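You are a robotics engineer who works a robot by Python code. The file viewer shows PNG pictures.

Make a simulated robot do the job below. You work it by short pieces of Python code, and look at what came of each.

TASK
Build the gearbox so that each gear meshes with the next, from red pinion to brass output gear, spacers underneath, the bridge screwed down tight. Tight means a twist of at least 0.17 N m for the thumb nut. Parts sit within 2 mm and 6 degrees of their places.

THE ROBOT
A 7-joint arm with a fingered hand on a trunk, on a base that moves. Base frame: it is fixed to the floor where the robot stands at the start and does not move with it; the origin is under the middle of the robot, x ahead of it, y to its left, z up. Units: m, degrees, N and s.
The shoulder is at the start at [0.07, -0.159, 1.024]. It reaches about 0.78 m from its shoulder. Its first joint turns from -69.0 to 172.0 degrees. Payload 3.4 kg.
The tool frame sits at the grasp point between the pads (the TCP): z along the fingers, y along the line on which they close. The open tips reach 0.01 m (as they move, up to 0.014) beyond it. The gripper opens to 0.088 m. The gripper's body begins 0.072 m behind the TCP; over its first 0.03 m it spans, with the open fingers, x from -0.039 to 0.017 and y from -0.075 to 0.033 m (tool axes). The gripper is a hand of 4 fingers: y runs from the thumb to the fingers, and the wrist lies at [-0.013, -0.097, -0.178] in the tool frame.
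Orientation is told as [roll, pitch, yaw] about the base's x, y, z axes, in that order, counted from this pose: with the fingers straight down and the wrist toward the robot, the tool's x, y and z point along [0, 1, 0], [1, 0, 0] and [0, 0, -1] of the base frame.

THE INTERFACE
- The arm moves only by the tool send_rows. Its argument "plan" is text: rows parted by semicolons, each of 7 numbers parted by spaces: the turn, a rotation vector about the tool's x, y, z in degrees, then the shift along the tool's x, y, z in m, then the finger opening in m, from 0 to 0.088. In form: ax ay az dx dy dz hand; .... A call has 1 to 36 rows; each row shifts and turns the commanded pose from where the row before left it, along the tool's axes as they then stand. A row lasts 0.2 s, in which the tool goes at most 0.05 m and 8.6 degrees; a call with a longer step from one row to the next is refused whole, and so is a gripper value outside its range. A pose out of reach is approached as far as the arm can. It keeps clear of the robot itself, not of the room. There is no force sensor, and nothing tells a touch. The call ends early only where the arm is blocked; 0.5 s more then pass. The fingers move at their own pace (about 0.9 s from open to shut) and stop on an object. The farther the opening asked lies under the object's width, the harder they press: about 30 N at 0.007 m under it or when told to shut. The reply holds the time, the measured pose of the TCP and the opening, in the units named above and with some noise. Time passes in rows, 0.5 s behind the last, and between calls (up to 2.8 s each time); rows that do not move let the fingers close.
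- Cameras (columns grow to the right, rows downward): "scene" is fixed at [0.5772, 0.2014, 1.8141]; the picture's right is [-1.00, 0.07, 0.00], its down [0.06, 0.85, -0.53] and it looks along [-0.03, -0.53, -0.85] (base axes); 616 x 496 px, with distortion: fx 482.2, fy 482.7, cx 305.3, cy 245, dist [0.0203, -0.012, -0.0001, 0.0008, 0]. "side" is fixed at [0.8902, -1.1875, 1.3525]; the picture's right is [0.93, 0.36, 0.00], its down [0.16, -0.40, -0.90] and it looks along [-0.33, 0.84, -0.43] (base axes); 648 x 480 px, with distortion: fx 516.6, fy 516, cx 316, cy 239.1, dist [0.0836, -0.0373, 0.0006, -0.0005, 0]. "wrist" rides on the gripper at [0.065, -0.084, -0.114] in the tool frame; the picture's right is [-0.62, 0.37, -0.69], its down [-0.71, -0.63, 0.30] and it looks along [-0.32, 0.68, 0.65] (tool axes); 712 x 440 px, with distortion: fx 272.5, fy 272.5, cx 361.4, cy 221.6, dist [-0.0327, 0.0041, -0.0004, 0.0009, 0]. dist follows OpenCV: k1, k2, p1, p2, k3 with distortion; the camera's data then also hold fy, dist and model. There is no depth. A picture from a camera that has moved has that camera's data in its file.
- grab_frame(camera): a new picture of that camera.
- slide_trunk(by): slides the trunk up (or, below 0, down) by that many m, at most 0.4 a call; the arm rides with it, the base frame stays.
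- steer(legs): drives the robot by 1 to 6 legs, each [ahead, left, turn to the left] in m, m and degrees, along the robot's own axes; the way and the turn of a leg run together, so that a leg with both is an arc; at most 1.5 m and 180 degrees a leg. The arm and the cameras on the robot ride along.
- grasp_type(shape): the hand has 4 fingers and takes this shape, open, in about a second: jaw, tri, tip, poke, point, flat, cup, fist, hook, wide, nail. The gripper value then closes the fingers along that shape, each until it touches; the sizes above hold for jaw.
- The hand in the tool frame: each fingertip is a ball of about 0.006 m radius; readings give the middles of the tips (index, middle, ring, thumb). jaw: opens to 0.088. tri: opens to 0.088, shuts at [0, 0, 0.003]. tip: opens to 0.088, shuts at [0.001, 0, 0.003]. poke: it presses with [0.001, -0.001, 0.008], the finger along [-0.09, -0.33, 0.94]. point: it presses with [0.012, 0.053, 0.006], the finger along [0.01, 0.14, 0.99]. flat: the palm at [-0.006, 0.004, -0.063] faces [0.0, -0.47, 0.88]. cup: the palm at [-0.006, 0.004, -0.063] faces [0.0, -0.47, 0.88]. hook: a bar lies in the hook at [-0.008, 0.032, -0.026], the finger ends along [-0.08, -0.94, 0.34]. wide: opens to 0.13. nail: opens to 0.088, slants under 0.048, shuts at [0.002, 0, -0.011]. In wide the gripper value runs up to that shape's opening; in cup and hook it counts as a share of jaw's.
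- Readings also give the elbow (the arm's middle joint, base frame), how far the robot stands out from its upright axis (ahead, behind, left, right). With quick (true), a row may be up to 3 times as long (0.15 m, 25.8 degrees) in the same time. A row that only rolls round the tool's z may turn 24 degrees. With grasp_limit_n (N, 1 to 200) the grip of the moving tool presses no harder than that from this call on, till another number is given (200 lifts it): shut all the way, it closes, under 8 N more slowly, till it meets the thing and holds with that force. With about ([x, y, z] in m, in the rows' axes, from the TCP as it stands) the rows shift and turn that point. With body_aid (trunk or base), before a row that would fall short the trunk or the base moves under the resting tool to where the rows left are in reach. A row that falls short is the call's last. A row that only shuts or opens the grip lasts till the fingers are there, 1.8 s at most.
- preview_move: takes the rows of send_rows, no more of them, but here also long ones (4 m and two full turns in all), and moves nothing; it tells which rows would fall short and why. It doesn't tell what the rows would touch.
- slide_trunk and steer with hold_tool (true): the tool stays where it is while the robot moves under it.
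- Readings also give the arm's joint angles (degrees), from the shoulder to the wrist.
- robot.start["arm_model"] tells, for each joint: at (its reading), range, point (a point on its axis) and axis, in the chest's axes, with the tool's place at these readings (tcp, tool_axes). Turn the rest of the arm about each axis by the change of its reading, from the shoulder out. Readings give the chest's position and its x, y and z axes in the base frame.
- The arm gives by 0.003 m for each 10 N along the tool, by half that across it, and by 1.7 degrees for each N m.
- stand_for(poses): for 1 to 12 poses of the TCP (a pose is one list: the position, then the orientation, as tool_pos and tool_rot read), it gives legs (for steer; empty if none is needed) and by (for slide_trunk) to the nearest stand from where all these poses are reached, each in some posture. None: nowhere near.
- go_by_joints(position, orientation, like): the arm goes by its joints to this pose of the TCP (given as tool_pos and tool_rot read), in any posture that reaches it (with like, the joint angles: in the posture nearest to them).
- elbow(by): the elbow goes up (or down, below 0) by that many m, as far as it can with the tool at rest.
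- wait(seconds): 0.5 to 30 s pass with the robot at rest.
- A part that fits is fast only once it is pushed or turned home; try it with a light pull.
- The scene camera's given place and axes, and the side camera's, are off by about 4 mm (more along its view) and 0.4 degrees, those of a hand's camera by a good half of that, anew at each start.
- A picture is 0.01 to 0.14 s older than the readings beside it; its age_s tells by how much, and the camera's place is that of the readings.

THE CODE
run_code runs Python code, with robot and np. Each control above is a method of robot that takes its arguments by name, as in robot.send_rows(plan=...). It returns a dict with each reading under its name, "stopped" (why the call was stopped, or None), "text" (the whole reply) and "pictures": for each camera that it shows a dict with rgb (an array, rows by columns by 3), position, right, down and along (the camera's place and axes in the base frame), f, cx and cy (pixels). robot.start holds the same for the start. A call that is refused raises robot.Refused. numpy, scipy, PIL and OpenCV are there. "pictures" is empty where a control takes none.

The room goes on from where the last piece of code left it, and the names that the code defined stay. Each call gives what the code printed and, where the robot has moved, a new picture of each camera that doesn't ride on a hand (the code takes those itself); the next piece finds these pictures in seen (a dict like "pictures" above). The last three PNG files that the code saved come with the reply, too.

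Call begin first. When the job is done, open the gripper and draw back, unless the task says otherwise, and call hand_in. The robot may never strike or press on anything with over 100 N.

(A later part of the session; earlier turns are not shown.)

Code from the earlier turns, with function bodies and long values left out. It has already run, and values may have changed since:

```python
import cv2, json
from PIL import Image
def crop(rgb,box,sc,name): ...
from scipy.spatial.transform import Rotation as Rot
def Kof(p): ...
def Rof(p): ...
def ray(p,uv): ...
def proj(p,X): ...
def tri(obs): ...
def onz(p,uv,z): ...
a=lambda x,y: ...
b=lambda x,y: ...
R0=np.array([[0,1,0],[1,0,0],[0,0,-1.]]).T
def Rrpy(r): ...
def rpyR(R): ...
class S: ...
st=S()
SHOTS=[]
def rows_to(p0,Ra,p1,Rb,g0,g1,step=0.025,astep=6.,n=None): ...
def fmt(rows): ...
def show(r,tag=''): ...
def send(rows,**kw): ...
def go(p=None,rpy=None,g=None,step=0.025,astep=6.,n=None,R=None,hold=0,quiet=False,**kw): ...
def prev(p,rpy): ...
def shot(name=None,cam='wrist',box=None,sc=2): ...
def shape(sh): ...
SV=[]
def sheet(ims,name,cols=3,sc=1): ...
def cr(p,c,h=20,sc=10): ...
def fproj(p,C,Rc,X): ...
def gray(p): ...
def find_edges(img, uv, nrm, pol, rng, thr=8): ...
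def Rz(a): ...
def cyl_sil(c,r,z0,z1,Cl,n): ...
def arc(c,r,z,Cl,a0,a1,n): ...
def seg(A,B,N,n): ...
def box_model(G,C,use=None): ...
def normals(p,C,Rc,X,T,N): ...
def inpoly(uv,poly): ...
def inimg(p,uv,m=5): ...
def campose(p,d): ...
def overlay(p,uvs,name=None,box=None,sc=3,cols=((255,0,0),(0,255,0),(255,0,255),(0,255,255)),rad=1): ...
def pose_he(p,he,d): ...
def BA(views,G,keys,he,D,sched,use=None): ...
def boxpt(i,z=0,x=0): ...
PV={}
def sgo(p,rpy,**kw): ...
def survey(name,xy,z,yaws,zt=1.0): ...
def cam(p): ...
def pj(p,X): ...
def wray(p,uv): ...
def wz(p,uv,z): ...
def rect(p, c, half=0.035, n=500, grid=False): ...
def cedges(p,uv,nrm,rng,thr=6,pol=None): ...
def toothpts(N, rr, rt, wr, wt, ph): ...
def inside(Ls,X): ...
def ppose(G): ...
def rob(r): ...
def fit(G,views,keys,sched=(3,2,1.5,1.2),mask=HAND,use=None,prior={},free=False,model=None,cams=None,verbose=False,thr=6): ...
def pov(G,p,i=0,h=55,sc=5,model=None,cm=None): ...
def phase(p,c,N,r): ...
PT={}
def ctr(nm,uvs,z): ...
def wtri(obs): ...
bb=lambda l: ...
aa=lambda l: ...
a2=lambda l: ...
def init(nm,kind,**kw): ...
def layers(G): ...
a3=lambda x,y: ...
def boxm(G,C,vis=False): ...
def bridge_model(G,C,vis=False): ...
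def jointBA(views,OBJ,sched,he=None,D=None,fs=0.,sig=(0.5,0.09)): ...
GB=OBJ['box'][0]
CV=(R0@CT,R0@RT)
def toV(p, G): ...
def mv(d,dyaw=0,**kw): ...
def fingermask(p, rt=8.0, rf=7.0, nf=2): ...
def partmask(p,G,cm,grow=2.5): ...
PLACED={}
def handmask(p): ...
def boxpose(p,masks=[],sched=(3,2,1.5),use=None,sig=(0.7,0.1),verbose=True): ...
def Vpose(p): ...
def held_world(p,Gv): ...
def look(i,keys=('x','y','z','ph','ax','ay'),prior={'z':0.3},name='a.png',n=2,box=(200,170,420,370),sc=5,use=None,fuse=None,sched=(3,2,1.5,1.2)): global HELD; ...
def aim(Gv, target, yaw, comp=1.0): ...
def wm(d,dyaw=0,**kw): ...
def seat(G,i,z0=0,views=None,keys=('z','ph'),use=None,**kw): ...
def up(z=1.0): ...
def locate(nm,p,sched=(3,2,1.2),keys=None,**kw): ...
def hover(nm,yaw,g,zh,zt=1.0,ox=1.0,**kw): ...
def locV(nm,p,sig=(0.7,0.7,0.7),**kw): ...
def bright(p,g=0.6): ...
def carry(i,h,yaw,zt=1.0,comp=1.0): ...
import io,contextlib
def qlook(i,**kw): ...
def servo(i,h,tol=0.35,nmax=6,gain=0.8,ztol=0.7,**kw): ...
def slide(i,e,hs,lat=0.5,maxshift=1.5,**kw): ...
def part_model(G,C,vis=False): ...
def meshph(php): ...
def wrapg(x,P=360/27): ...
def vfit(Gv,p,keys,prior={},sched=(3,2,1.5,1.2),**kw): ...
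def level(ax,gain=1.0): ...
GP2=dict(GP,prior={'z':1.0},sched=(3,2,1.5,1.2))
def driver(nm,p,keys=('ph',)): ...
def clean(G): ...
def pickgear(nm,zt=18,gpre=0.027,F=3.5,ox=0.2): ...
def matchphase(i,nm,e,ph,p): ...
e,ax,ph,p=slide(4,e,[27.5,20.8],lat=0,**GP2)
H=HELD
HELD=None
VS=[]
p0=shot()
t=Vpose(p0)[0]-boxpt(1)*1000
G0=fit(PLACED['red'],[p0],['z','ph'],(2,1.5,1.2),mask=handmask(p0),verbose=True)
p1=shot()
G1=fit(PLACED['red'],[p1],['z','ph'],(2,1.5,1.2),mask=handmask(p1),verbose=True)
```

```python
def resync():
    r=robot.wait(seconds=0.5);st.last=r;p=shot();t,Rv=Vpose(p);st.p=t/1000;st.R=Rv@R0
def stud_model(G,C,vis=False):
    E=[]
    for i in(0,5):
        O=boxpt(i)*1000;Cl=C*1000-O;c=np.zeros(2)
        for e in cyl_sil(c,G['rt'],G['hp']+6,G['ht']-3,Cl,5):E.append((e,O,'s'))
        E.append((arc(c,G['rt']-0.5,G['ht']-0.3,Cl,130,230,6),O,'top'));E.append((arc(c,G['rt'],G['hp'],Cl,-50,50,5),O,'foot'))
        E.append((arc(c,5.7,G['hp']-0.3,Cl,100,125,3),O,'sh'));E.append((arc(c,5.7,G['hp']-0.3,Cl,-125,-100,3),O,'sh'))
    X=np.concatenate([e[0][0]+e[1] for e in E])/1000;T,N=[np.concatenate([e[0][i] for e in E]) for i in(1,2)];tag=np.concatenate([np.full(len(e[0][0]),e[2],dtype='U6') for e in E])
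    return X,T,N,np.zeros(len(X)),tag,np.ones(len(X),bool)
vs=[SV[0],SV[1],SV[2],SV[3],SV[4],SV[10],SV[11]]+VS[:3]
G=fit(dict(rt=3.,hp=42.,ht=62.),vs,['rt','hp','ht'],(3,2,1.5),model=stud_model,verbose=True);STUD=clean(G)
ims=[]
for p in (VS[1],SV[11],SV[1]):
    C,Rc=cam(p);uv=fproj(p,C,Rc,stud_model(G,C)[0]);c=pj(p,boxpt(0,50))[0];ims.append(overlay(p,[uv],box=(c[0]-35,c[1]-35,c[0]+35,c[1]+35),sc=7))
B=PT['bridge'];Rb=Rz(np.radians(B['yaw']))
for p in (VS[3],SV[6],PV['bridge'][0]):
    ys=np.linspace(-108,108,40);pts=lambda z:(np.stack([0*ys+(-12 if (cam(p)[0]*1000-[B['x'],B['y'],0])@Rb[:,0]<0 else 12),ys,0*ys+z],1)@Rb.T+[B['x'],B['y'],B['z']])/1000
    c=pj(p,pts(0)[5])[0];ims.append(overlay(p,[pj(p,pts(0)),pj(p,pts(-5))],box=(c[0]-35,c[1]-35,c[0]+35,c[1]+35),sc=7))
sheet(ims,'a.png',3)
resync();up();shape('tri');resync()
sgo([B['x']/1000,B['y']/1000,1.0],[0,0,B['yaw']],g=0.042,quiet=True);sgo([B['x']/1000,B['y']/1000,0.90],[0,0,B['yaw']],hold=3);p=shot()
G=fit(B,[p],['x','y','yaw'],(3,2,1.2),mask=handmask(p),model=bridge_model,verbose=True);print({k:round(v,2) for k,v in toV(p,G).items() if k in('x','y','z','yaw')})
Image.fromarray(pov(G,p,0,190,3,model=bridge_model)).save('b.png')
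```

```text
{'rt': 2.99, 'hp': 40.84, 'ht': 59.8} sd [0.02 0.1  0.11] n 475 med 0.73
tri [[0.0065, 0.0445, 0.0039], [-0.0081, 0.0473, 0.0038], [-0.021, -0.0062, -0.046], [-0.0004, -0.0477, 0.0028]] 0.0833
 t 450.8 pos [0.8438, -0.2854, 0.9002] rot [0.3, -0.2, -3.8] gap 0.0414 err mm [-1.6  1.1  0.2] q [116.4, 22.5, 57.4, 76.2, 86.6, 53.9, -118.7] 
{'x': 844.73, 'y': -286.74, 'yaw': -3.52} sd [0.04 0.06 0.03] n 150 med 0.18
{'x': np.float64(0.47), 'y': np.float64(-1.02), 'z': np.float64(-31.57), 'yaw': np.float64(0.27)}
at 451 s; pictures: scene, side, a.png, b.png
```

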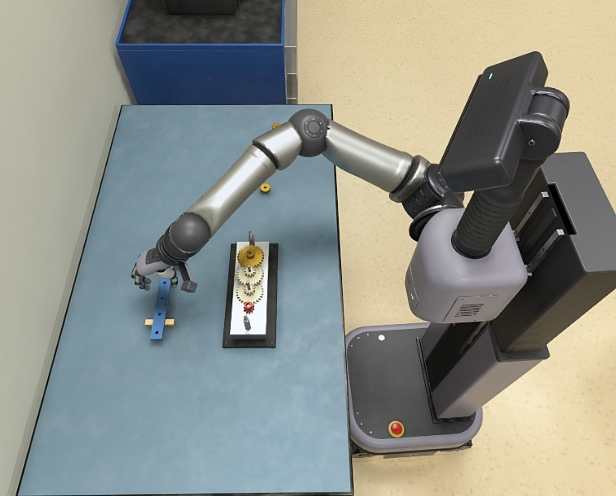

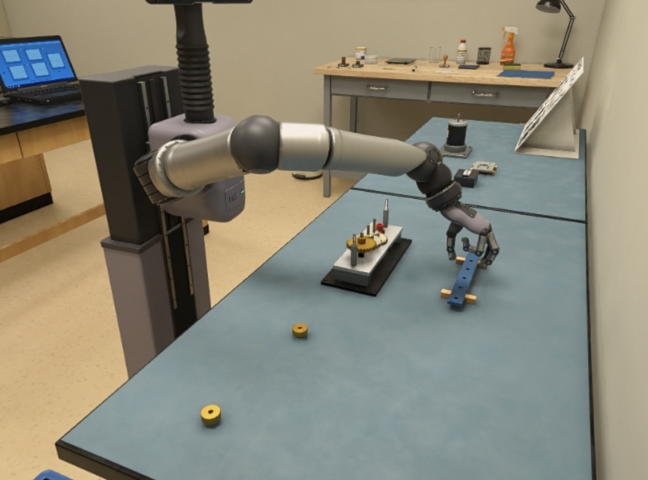

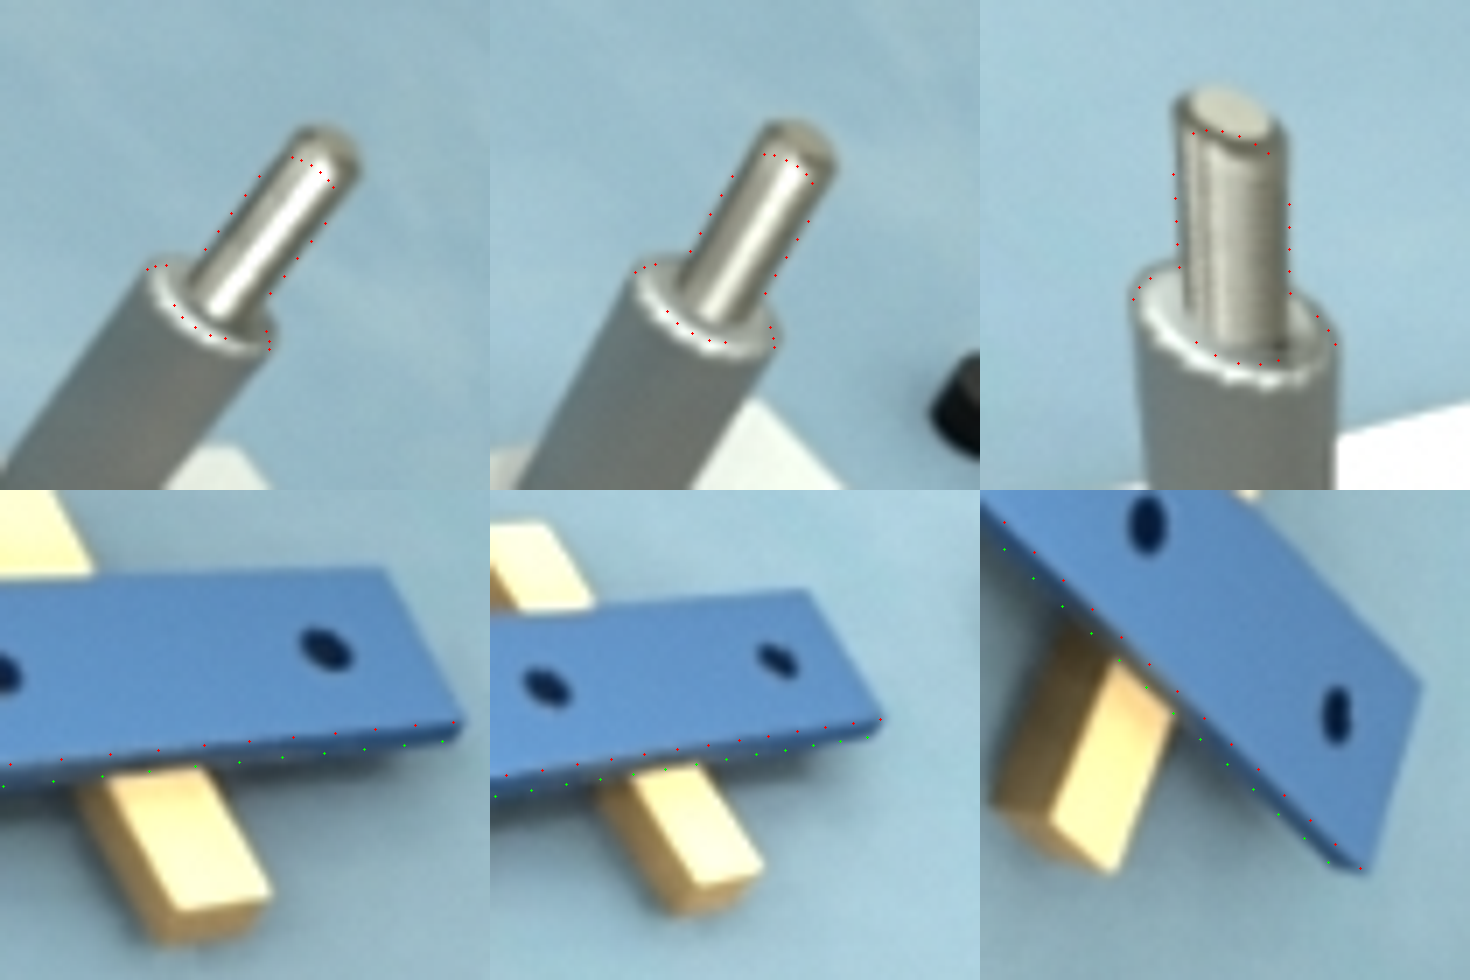

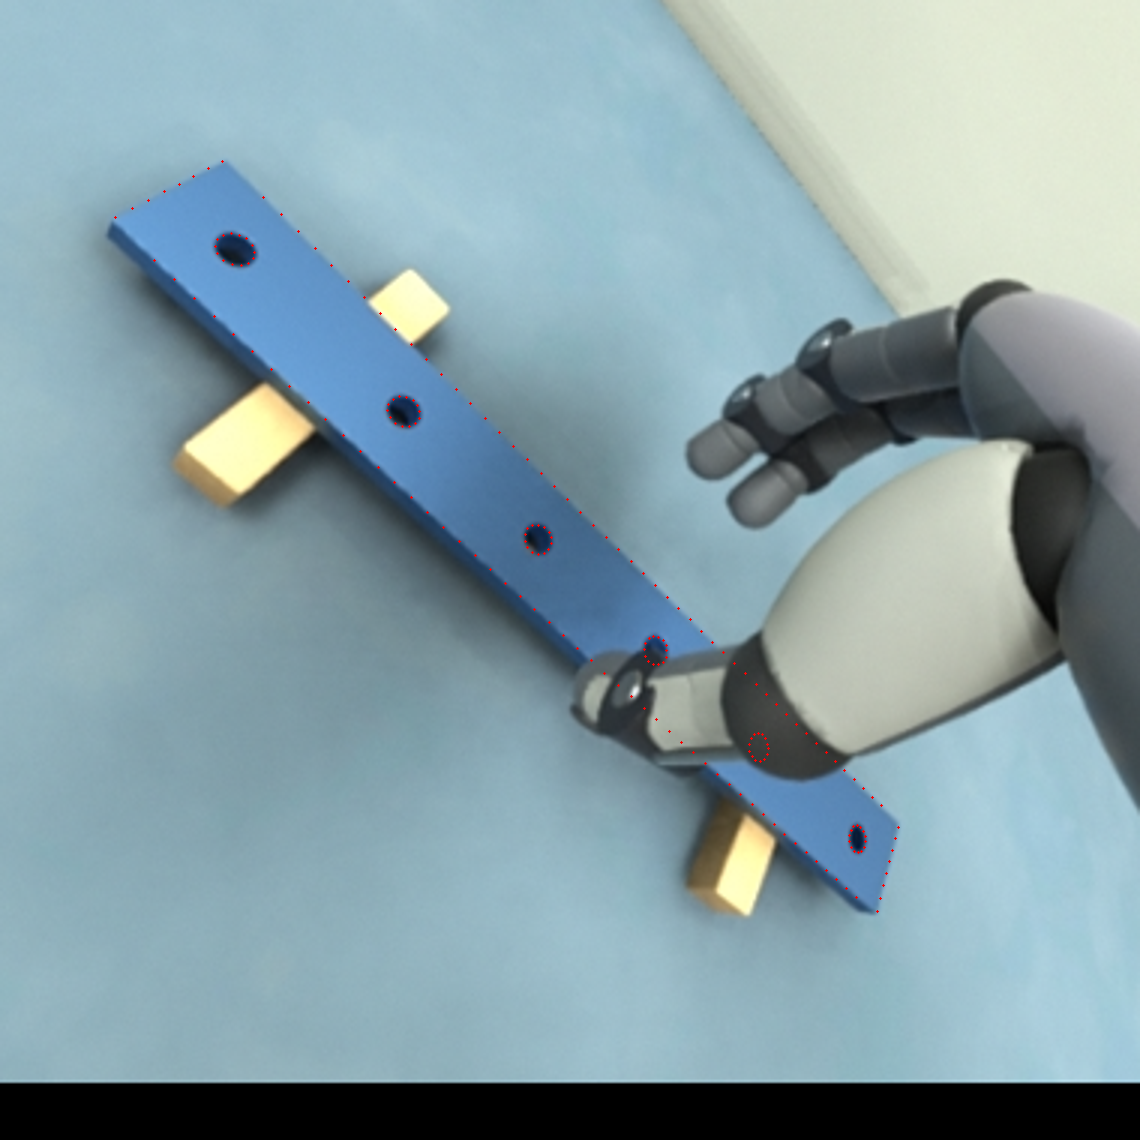

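```python
obs=[];obs2=[]
for p,t,s_ in ((VS[1],(330,146),(213,305)),(SV[11],(797-490,140),(700-490,305)),(SV[1],(1230-980,112),(1236-980,322))):
    c=pj(p,boxpt(0,50))[0];o=np.array([int(c[0]-35),int(c[1]-35)]);obs.append((p,o+(np.array(t)+.5)/7-.5));obs2.append((p,o+(np.array(s_)+.5)/7-.5))
print(wtri(obs)-boxpt(0)*1000,wtri(obs2)-boxpt(0)*1000)
def bfit(Gv,p,keys=('x','y','z','yaw','ax','ay'),prior={},sched=(4,2.5,1.5,1.2),verbose=True):
    hm=handmask(p);c=fproj(p,*CV,p['tips']@R0.T)[3];hm[0]=cv2.convexHull(np.r_[hm[0],[c+[20,28],c+[45,35]]].astype(np.float32)).reshape(-1,2)
    return fit(Gv,[p],list(keys),sched,cams=[CV],prior=prior,mask=hm,model=bridge_model,verbose=verbose)
p=SHOTS[-1];Gv=bfit(toV(p,G),p)
mv([Gv['x'],Gv['y'],Gv['z']+8],dyaw=Gv['yaw'],step=0.006);p=shot();Gv=bfit(toV(p,B),p)
mv([Gv['x'],Gv['y'],Gv['z']-0.2],dyaw=Gv['yaw'],step=0.003);p=shot();Gv=bfit(toV(p,B),p);print(st.last['fingertips'])
Image.fromarray(pov(Gv,p,0,200,3,model=bridge_model,cm=CV)).save('b.png')
```

```text
[ 0.7063  0.8041 63.1993] [ 0.0901  0.2738 41.6042]
{'x': 0.51, 'y': -1.03, 'z': -31.64, 'yaw': 0.26, 'ax': -0.22, 'ay': 0.32} sd [0.1  0.07 0.15 0.07 0.1  0.39] n 147 med 0.16
 t 452.0 pos [0.8462, -0.2864, 0.8759] rot [0.3, -0.1, -3.3] gap 0.0414 err mm [ 0.3  1.2 -0.5] q [114.3, 22.4, 56.2, 76.4, 84.6, 51.4, -117.3] 
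{'x': -0.59, 'y': 0.35, 'z': -7.98, 'yaw': -0.19, 'ax': -0.26, 'ay': 0.29} sd [0.08 0.06 0.1  0.06 0.08 0.31] n 153 med 0.20
 t 453.1 pos [0.8455, -0.2862, 0.8688] rot [0.3, -0.1, -3.3] gap 0.0414 err mm [0.2 1.  0.6] q [113.7, 22.3, 55.7, 76.7, 83.8, 50.7, -116.3] 
{'x': -0.12, 'y': -0.23, 'z': -0.3, 'yaw': -0.17, 'ax': -0.29, 'ay': 0.25} sd [0.08 0.06 0.09 0.06 0.07 0.29] n 156 med 0.19
[[0.0068, 0.0272, 0.0027], [-0.0071, 0.0259, 0.0027], [-0.021, -0.0062, -0.046], [-0.0005, -0.0267, 0.0028]]
at 453 s; pictures: scene, side, b.png
```

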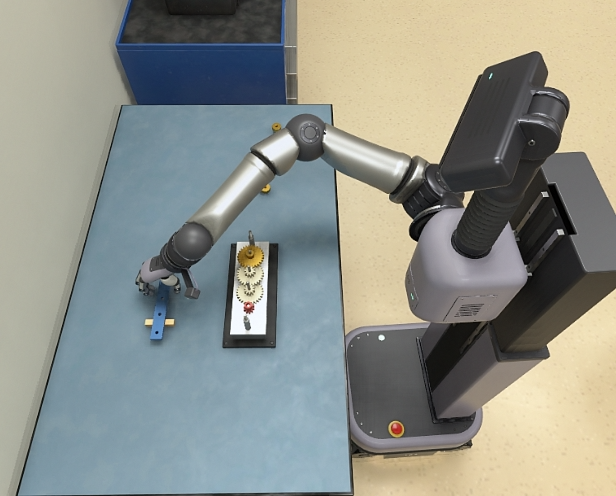

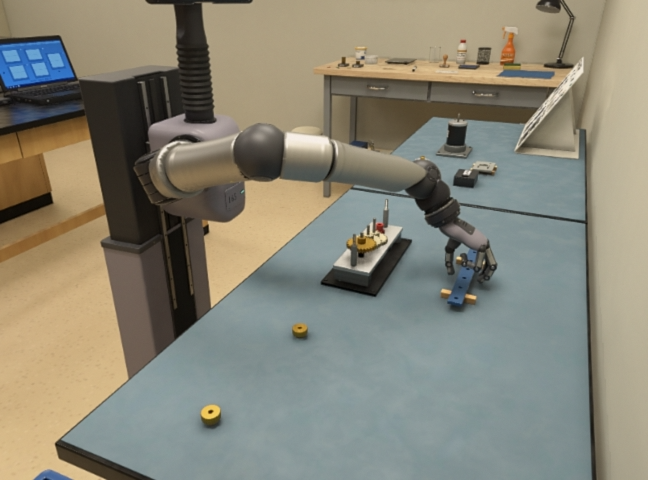

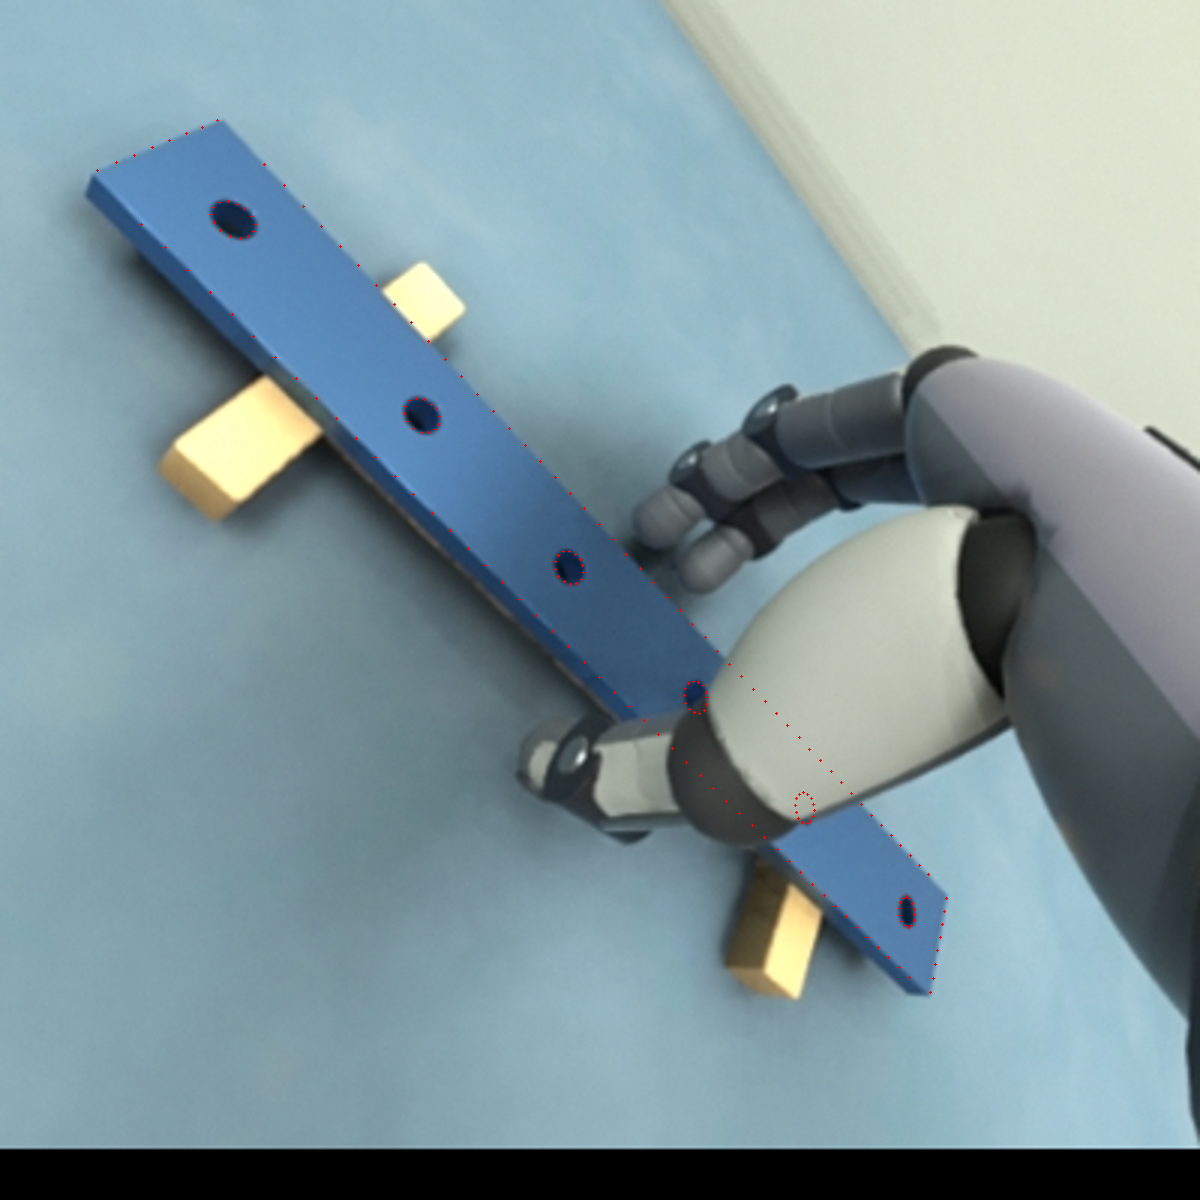

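```python
mv([0,0,-0.4],quiet=True)
go(g=0.029,hold=1,quiet=True)
r=go(g=0.0,grasp_limit_n=4,hold=6);print(r['fingertips']);p=shot();G1=bfit(Gv,p)
r=mv([0,0,5],step=0.001);print(r['fingertips']);p=shot();G2=bfit(G1,p,sched=(8,4,2,1.2))
for k in range(3):
    r=robot.wait(seconds=1.5);st.last=r;p=shot();G2=bfit(G2,p,sched=(6,3,2,1.2));print(r['fingertips'],r['finger_gap'])
Image.fromarray(pov(G2,p,0,200,3,model=bridge_model,cm=CV)).save('b.png')
```

```text
t 456.7 pos [0.8455, -0.2863, 0.8686] rot [0.3, 0.0, -3.3] gap 0.0207 err mm [0.2 0.9 0.8] q [113.7, 22.3, 55.7, 76.7, 83.8, 50.7, -116.4] 
[[0.0084, 0.0161, 0.0033], [-0.0065, 0.0159, 0.0024], [-0.0215, -0.0053, -0.052], [-0.0001, -0.0168, 0.0029]]
{'x': -0.2, 'y': 0.03, 'z': -0.13, 'yaw': 0.02, 'ax': -0.3, 'ay': 0.23} sd [0.08 0.07 0.1  0.06 0.07 0.3 ] n 142 med 0.18
 t 458.2 pos [0.8442, -0.2868, 0.8713] rot [0.3, -0.1, -3.3] gap 0.0205 err mm [-1.1  0.4 -1.5] q [114.1, 22.4, 55.9, 76.8, 84.1, 51.1, -116.6] 
[[0.0084, 0.0161, 0.0033], [-0.0065, 0.0159, 0.0024], [-0.0215, -0.0053, -0.052], [-0.0001, -0.0168, 0.0029]]
{'x': -0.26, 'y': 0.07, 'z': -0.32, 'yaw': -0.16, 'ax': 1.3, 'ay': -0.44} sd [0.08 0.07 0.1  0.06 0.07 0.29] n 142 med 0.22
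{'x': -0.26, 'y': 0.07, 'z': -0.31, 'yaw': -0.15, 'ax': 1.31, 'ay': -0.45} sd [0.08 0.07 0.1  0.06 0.07 0.3 ] n 142 med 0.24
[[0.0084, 0.0161, 0.0033], [-0.0065, 0.0159, 0.0024], [-0.0215, -0.0053, -0.052], [-0.0001, -0.0168, 0.0029]] 0.0205
{'x': -0.25, 'y': 0.08, 'z': -0.32, 'yaw': -0.16, 'ax': 1.3, 'ay': -0.47} sd [0.08 0.07 0.1  0.06 0.07 0.3 ] n 142 med 0.23
[[0.0084, 0.0161, 0.0033], [-0.0065, 0.0159, 0.0024], [-0.0215, -0.0053, -0.052], [-0.0001, -0.0168, 0.0029]] 0.0205
{'x': 0.21, 'y': 0.6, 'z': -0.44, 'yaw': -3.93, 'ax': -0.95, 'ay': 0.59} sd [0.08 0.07 0.09 0.06 0.07 0.28] n 149 med 0.18
[[0.0073, 0.0169, 0.0033], [-0.0065, 0.0159, 0.0024], [-0.0207, -0.0051, -0.054], [0.0021, -0.0164, 0.002]] 0.0212
at 463 s; pictures: scene, side, b.png
```

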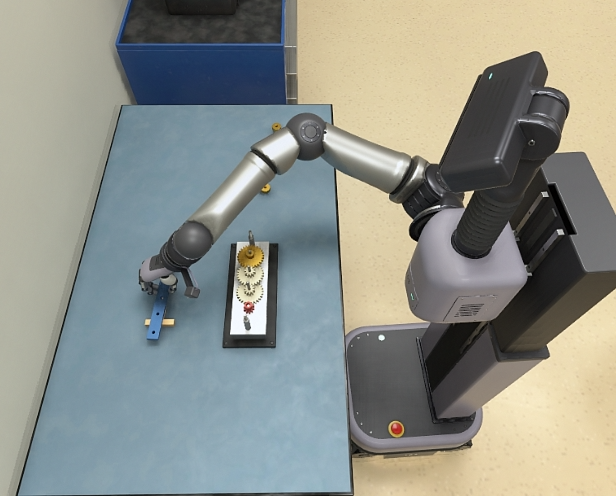

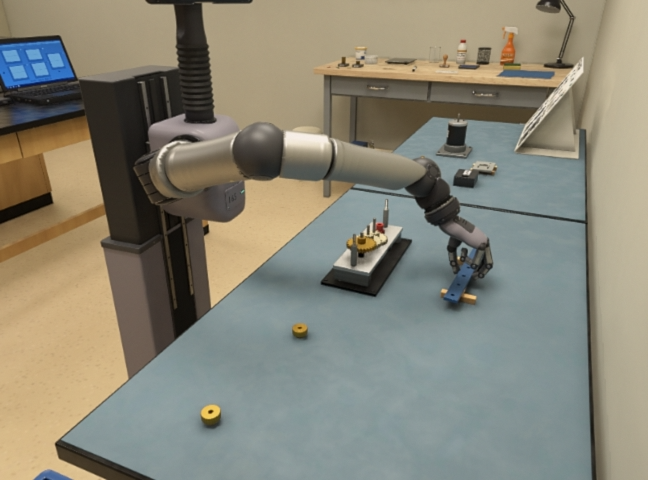

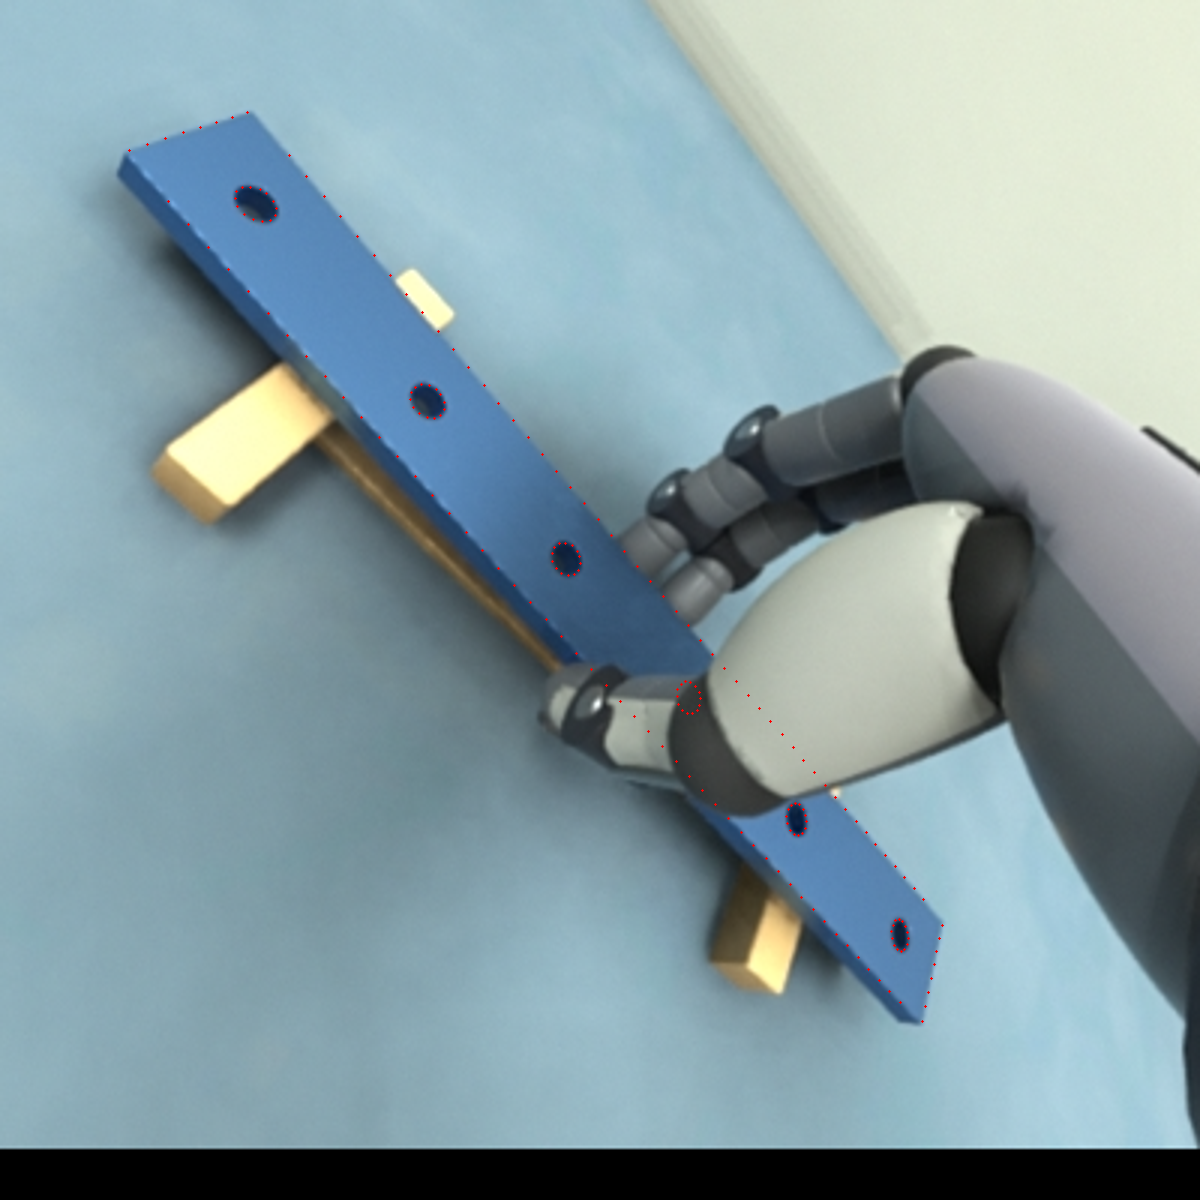

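```python
r=mv([0,0,-5],dyaw=-G2['yaw']*0.8,step=0.001);p=shot();G3=bfit(G2,p,sched=(6,3,2,1.2))
go(g=0.028,hold=2,quiet=True);go(g=0.034,hold=1,quiet=True);p=shot();G3=bfit(G3,p,sched=(6,3,2,1.2))
mv([G3['x'],G3['y'],G3['z']],dyaw=G3['yaw'],step=0.002);p=shot();G3=bfit(dict(G3,yaw=0,x=0,y=0,z=0),p,sched=(6,3,2,1.2))
go(g=0.027,hold=1,quiet=True)
r=go(g=0.0215,grasp_limit_n=200,hold=4);print(r['fingertips']);p=shot();G1=bfit(G3,p)
r=mv([0,0,5],step=0.001);print(r['fingertips']);p=shot();G2=bfit(G1,p,sched=(8,4,2,1.2))
for k in range(6):
    r=robot.wait(seconds=2);st.last=r;p=shot();G2=bfit(G2,p,sched=(6,3,2,1.2));print(r['fingertips'],r['finger_gap'])
Image.fromarray(pov(G2,p,0,200,3,model=bridge_model,cm=CV)).save('b.png')
```

```text
t 464.7 pos [0.8455, -0.2874, 0.8683] rot [0.4, -0.1, -0.7] gap 0.019 err mm [ 0.2 -0.2  0.5] q [113.4, 23.2, 56.2, 76.9, 84.5, 49.4, -119.8] 
{'x': 0.01, 'y': -0.12, 'z': 0.01, 'yaw': -2.67, 'ax': -0.42, 'ay': 0.04} sd [0.08 0.07 0.09 0.06 0.07 0.29] n 148 med 0.17
{'x': -0.05, 'y': -0.32, 'z': 0.38, 'yaw': -2.63, 'ax': -0.4, 'ay': 0.0} sd [0.08 0.07 0.09 0.06 0.07 0.29] n 147 med 0.17
 t 467.8 pos [0.8454, -0.287, 0.8688] rot [0.3, -0.3, -2.9] gap 0.0313 err mm [0.2 0.5 0.6] q [113.9, 22.6, 55.6, 77.2, 83.5, 50.3, -116.3] 
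{'x': 0.05, 'y': -0.63, 'z': -0.61, 'yaw': -0.42, 'ax': -0.38, 'ay': 0.5} sd [0.08 0.07 0.1  0.06 0.07 0.3 ] n 146 med 0.19
 t 470.9 pos [0.8462, -0.2869, 0.8687] rot [0.3, -0.3, -2.9] gap 0.023 err mm [1.  0.6 0.5] q [113.9, 22.7, 55.6, 77.3, 83.4, 50.3, -116.3] 
[[0.0074, 0.0175, 0.0025], [-0.0073, 0.0167, 0.0022], [-0.0205, -0.0045, -0.0554], [-0.0004, -0.0149, 0.0012]]
{'x': 1.29, 'y': 0.11, 'z': -0.35, 'yaw': -0.27, 'ax': -0.34, 'ay': 1.14} sd [0.08 0.07 0.1  0.06 0.07 0.3 ] n 137 med 0.19
 t 472.9 pos [0.8446, -0.2869, 0.8752] rot [0.3, -0.6, -2.9] gap 0.0193 err mm [-0.6  0.6  2. ] q [114.4, 22.7, 55.9, 77.1, 84.0, 50.8, -117.0] 
[[0.0074, 0.0131, 0.0028], [-0.0068, 0.0141, 0.0028], [-0.0213, -0.0045, -0.0522], [-0.0005, -0.0114, 0.0009]]
{'x': 2.02, 'y': 1.1, 'z': -4.06, 'yaw': -0.48, 'ax': 0.77, 'ay': 0.91} sd [0.68 0.72 0.89 0.53 0.68 0.81] n 48 med 0.40
{'x': -0.09, 'y': -0.56, 'z': -5.16, 'yaw': 1.36, 'ax': -0.32, 'ay': 0.59} sd [0.08 0.07 0.11 0.06 0.08 0.32] n 142 med 0.21
[[0.0089, 0.0162, 0.0038], [-0.0069, 0.0169, 0.0022], [-0.0202, -0.006, -0.0465], [0.0, -0.0177, 0.0037]] 0.021
{'x': -0.11, 'y': -0.59, 'z': -5.18, 'yaw': 1.36, 'ax': -0.31, 'ay': 0.6} sd [0.08 0.07 0.11 0.06 0.08 0.32] n 141 med 0.20
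[[0.0067, 0.0166, 0.0047], [-0.0069, 0.0169, 0.0022], [-0.0202, -0.006, -0.0465], [0.0, -0.0177, 0.0037]] 0.0209
{'x': -0.11, 'y': -0.6, 'z': -5.17, 'yaw': 1.36, 'ax': -0.32, 'ay': 0.64} sd [0.08 0.07 0.11 0.06 0.08 0.32] n 141 med 0.20
[[0.0067, 0.0166, 0.0047], [-0.0069, 0.0169, 0.0022], [-0.0202, -0.006, -0.0465], [0.0, -0.0177, 0.0037]] 0.0209
{'x': -0.12, 'y': -0.6, 'z': -5.17, 'yaw': 1.36, 'ax': -0.31, 'ay': 0.64} sd [0.08 0.07 0.11 0.06 0.08 0.32] n 141 med 0.20
[[0.0067, 0.0166, 0.0047], [-0.0069, 0.0169, 0.0022], [-0.0202, -0.006, -0.0465], [0.0, -0.0177, 0.0037]] 0.0209
{'x': -0.12, 'y': -0.61, 'z': -5.17, 'yaw': 1.36, 'ax': -0.31, 'ay': 0.63} sd [0.08 0.07 0.11 0.06 0.08 0.32] n 141 med 0.19
[[0.0067, 0.0166, 0.0047], [-0.0069, 0.0169, 0.0022], [-0.0202, -0.006, -0.0465], [0.0, -0.0177, 0.0037]] 0.0209
{'x': -0.12, 'y': -0.6, 'z': -5.16, 'yaw': 1.36, 'ax': -0.31, 'ay': 0.61} sd [0.08 0.07 0.11 0.06 0.08 0.32] n 141 med 0.20
[[0.0067, 0.0166, 0.0047], [-0.0069, 0.0169, 0.0022], [-0.0202, -0.006, -0.0465], [0.0, -0.0177, 0.0037]] 0.0209
at 485 s; pictures: scene, side, b.png
```

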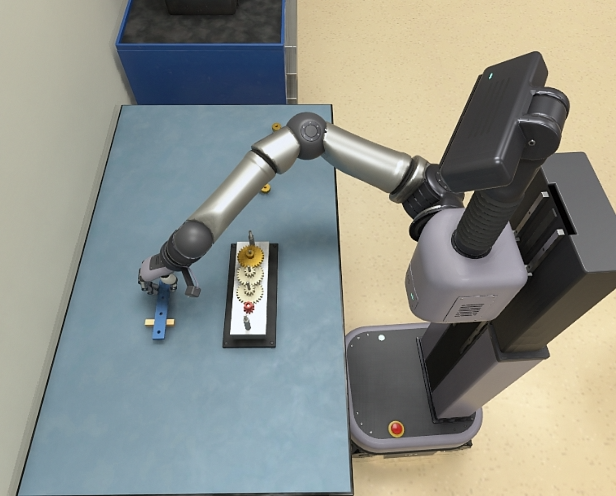

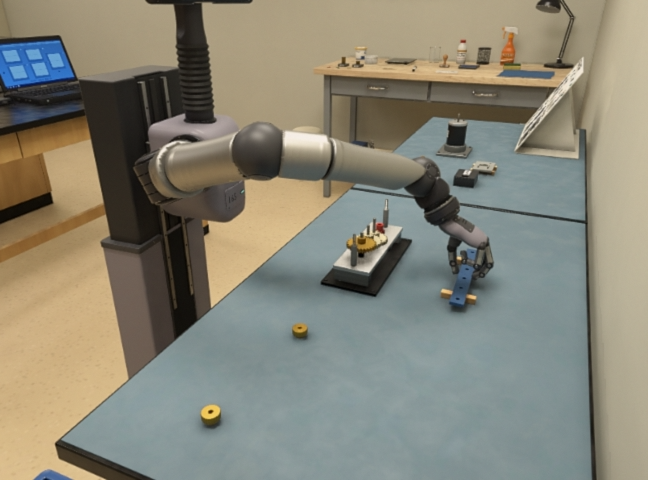

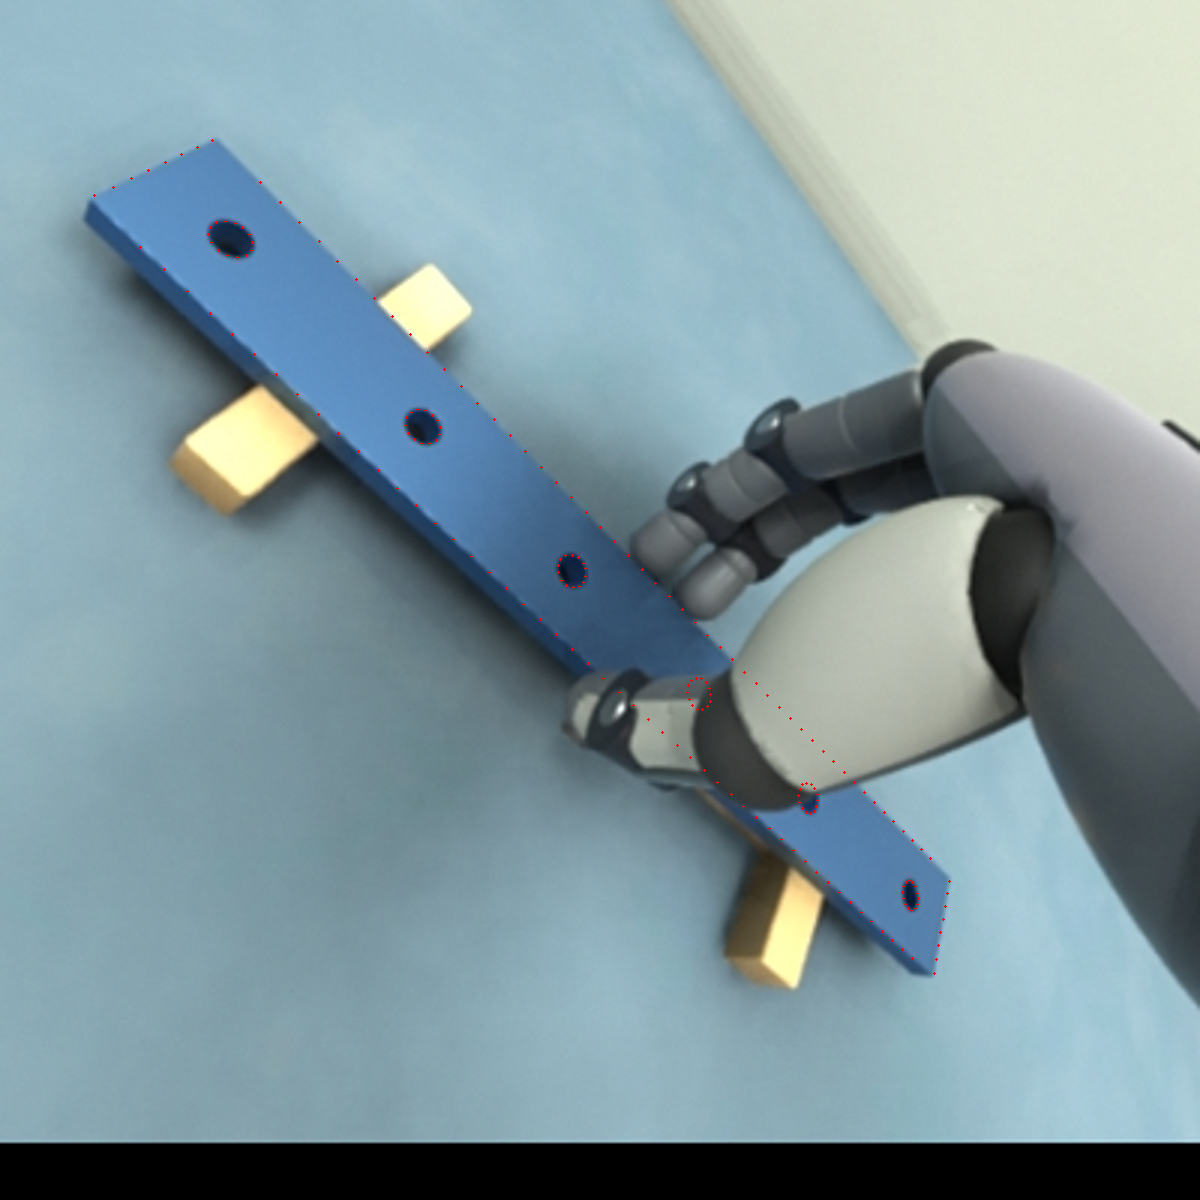

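```python
go(g=0.036,hold=1,quiet=True,grasp_limit_n=3)
mv([G2['x'],G2['y'],G2['z']-2.3],dyaw=G2['yaw'],step=0.002);p=shot();G3=bfit(dict(G2,yaw=0,x=0,y=0,z=2.3),p,sched=(6,3,2,1.2))
go(g=0.029,hold=1,quiet=True)
r=go(g=0.0,grasp_limit_n=3,hold=6);print(r['fingertips']);p=shot();G1=bfit(G3,p)
r=mv([0,0,6],step=0.001);print(r['fingertips']);p=shot();G2=bfit(G1,p,sched=(8,4,2,1.2))
for k in range(8):
    r=robot.wait(seconds=2);st.last=r;p=shot();G2=bfit(G2,p,sched=(8,4,2,1.2),verbose=False);print(np.round([G2[k] for k in('x','y','z','yaw','ax','ay')],2),r['fingertips'],r['finger_gap'])
Image.fromarray(pov(G2,p,0,200,3,model=bridge_model,cm=CV)).save('b.png')
```

```text
t 487.4 pos [0.8447, -0.2883, 0.8653] rot [0.3, -0.3, -1.8] gap 0.0322 err mm [-0.4 -0.2 -0.4] q [113.6, 23.1, 55.6, 77.4, 83.5, 49.5, -117.6] 
{'x': 0.23, 'y': 0.66, 'z': 1.93, 'yaw': 0.31, 'ax': -0.22, 'ay': 0.44} sd [0.08 0.07 0.1  0.06 0.07 0.3 ] n 146 med 0.21
 t 490.1 pos [0.8447, -0.2881, 0.8654] rot [0.3, -0.3, -1.8] gap 0.0186 err mm [-0.4  0.  -0.3] q [113.6, 23.1, 55.6, 77.4, 83.6, 49.5, -117.6] 
[[0.0083, 0.0147, 0.0035], [-0.0078, 0.0154, 0.0035], [-0.021, -0.0052, -0.0509], [-0.0005, -0.0182, 0.0032]]
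{'x': -0.56, 'y': 0.59, 'z': 1.83, 'yaw': 0.57, 'ax': -0.35, 'ay': 0.45} sd [0.08 0.07 0.1  0.06 0.07 0.3 ] n 141 med 0.21
 t 491.8 pos [0.845, -0.2877, 0.87] rot [0.3, -0.3, -1.8] gap 0.0186 err mm [-0.1  0.4 -1.7] q [114.0, 23.3, 55.9, 77.4, 84.1, 49.9, -118.1] 
[[0.0083, 0.0147, 0.0035], [-0.0078, 0.0154, 0.0035], [-0.021, -0.0052, -0.0509], [-0.0005, -0.0182, 0.0032]]
{'x': -0.82, 'y': 0.65, 'z': 1.51, 'yaw': 0.62, 'ax': -0.38, 'ay': -0.28} sd [0.08 0.07 0.1  0.06 0.07 0.31] n 142 med 0.23
[-0.81  0.65  1.5   0.62 -0.38 -0.29] [[0.0083, 0.0147, 0.0035], [-0.0078, 0.0154, 0.0035], [-0.021, -0.0052, -0.0509], [-0.0005, -0.0182, 0.0032]] 0.0186
[-0.82  0.64  1.52  0.63 -0.37 -0.3 ] [[0.0083, 0.0147, 0.0035], [-0.0078, 0.0154, 0.0035], [-0.021, -0.0052, -0.0509], [-0.0005, -0.0182, 0.0032]] 0.0186
[-0.82  0.64  1.52  0.63 -0.37 -0.26] [[0.0083, 0.0147, 0.0035], [-0.0078, 0.0154, 0.0035], [-0.021, -0.0052, -0.0509], [-0.0005, -0.0182, 0.0032]] 0.0186
[-0.81  0.65  1.51  0.63 -0.38 -0.27] [[0.0083, 0.0147, 0.0035], [-0.0078, 0.0154, 0.0035], [-0.021, -0.0052, -0.0509], [-0.0005, -0.0182, 0.0032]] 0.0186
[-0.81  0.65  1.51  0.63 -0.37 -0.32] [[0.0083, 0.0147, 0.0035], [-0.0078, 0.0154, 0.0035], [-0.021, -0.0052, -0.0509], [-0.0005, -0.0182, 0.0032]] 0.0186
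[-0.81  0.65  1.5   0.62 -0.39 -0.29] [[0.0083, 0.0147, 0.0035], [-0.0078, 0.0154, 0.0035], [-0.021, -0.0052, -0.0509], [-0.0005, -0.0182, 0.0032]] 0.0186
[-0.82  0.64  1.52  0.63 -0.37 -0.28] [[0.0083, 0.0147, 0.0035], [-0.0078, 0.0154, 0.0035], [-0.021, -0.0052, -0.0509], [-0.0005, -0.0182, 0.0032]] 0.0186
[-0.82  0.64  1.52  0.63 -0.37 -0.29] [[0.0083, 0.0147, 0.0035], [-0.0078, 0.0154, 0.0035], [-0.021, -0.0052, -0.0509], [-0.0005, -0.0182, 0.0032]] 0.0186
at 508 s; pictures: scene, side, b.png
```

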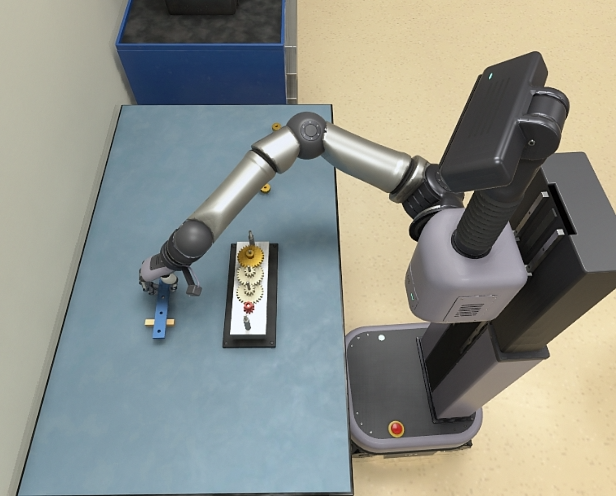

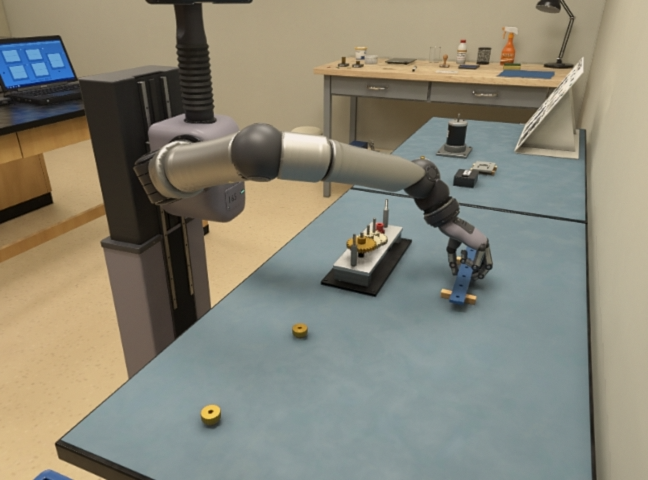

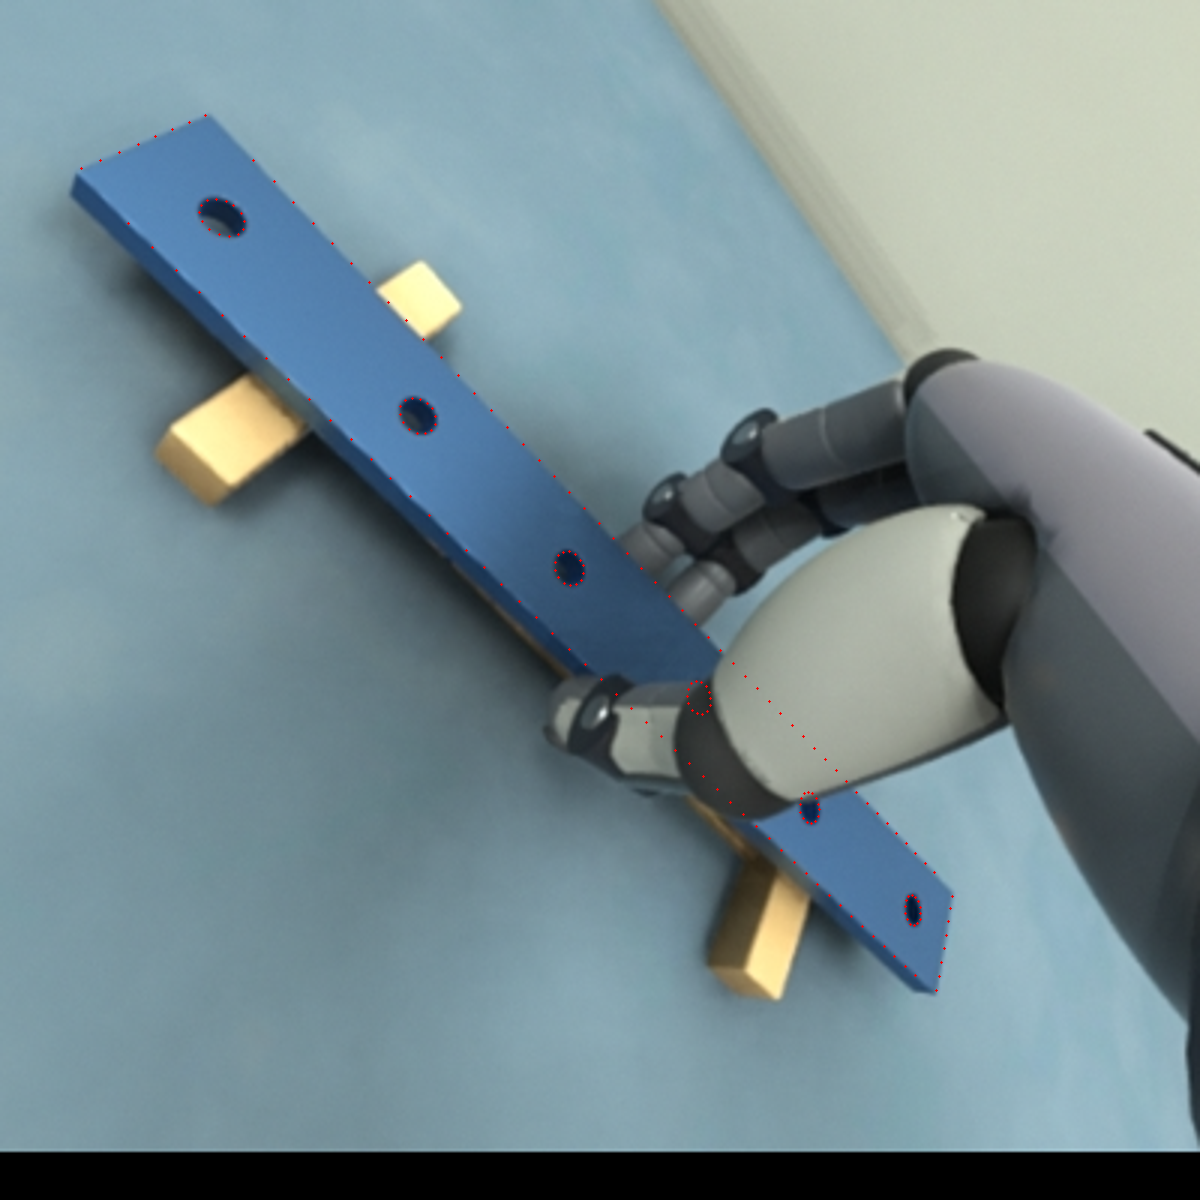

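```python
HB=G2
def bR(G): return Rot.from_euler('xyz',[G.get('ax',0),G.get('ay',0),G['yaw']],degrees=True).as_matrix()
def bridgemask(p,G,cm,grow=3):
    pts=np.array([[sx*(12+1.5),y,z] for sx in(-1,1) for y in np.linspace(-112,112,15) for z in(1,-7)])
    uv=fproj(p,*cm,(pts@bR(G).T+[G['x'],G['y'],G['z']])/1000);uv=np.clip(uv,-3000,3000)
    return [cv2.convexHull(uv.astype(np.float32)).reshape(-1,2)]
BC=(boxpt(0)+boxpt(5))/2*1000
def blook(name='a.png',sched=(6,3,2,1.2)):
    global HB
    p=shot();HB=bfit(HB,p,sched=sched,verbose=False)
    with contextlib.redirect_stdout(io.StringIO()): boxpose(p,bridgemask(p,HB,CV))
    t,Rv=Vpose(p);Rw=Rv@bR(HB);O=t+Rv@[HB['x'],HB['y'],HB['z']]
    e0=O+Rw@[0,96,-6]-boxpt(0)*1000;e5=O+Rw@[0,-96,-6]-boxpt(5)*1000
    dR=Rz(np.radians(GB['yaw']))@Rw.T
    print(' e0',np.round(e0,2),'e5',np.round(e5,2),'rot err',np.round(np.degrees(Rot.from_matrix(dR.T).as_rotvec()),2),'| inhand',np.round([HB[k] for k in('x','y','z','yaw','ax','ay')],2),'n',HB['_n'],len(p['buv']))
    if name: overlay(p,[p['buv'],fproj(p,*CV,bridge_model(HB,CV[0])[0])[HB['_M'][0][2]]],name,box=(100,60,520,440),sc=3)
    return e0,e5,dR,p
def bmove(d,dR=np.eye(3),gain=1.0,**kw):
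    dR=Rot.from_rotvec(Rot.from_matrix(dR).as_rotvec()*gain).as_matrix();o=(st.R@R0.T)@(np.array([HB['x'],HB['y'],HB['z']-6])/1000)
    kw.setdefault('hold',2);kw.setdefault('step',0.003);kw.setdefault('quiet',True)
    return go(st.p+np.array(d)/1000+o-dR@o,R=dR@st.R,**kw)
sgo([st.p[0],st.p[1],0.995],rpyR(st.R),quiet=True,step=0.008)
sgo([BC[0]/1000+0.0008,BC[1]/1000-0.0006,0.995],[0,0,GB['yaw']-0.6],step=0.012,hold=2)
e0,e5,dR,p=blook()
m=(e0+e5)/2;bmove([-m[0],-m[1],72-m[2]],dR,step=0.006)
e0,e5,dR,p=blook()
```

```text
t 515.4 pos [0.6551, -0.2756, 0.9941] rot [0.2, -0.3, -4.4] gap 0.0186 err mm [-1.9 -0.  -0.9] q [142.3, 39.2, 62.7, 119.8, 91.1, 71.4, -98.8] 
 e0 [-0.71 -0.82 99.63] e5 [ -1.37  -0.8  100.89] rot err [-0.4  -0.31 -0.19] | inhand [-0.8   0.71  1.29  0.69 -0.59  0.01] n 131 122
 e0 [-1.08  1.17 70.96] e5 [ 0.16  1.08 72.07] rot err [-0.31  0.37  0.37] | inhand [-0.8   0.71  1.27  0.7  -0.58 -0.03] n 131 95
at 517 s; pictures: scene, side, a.png
```

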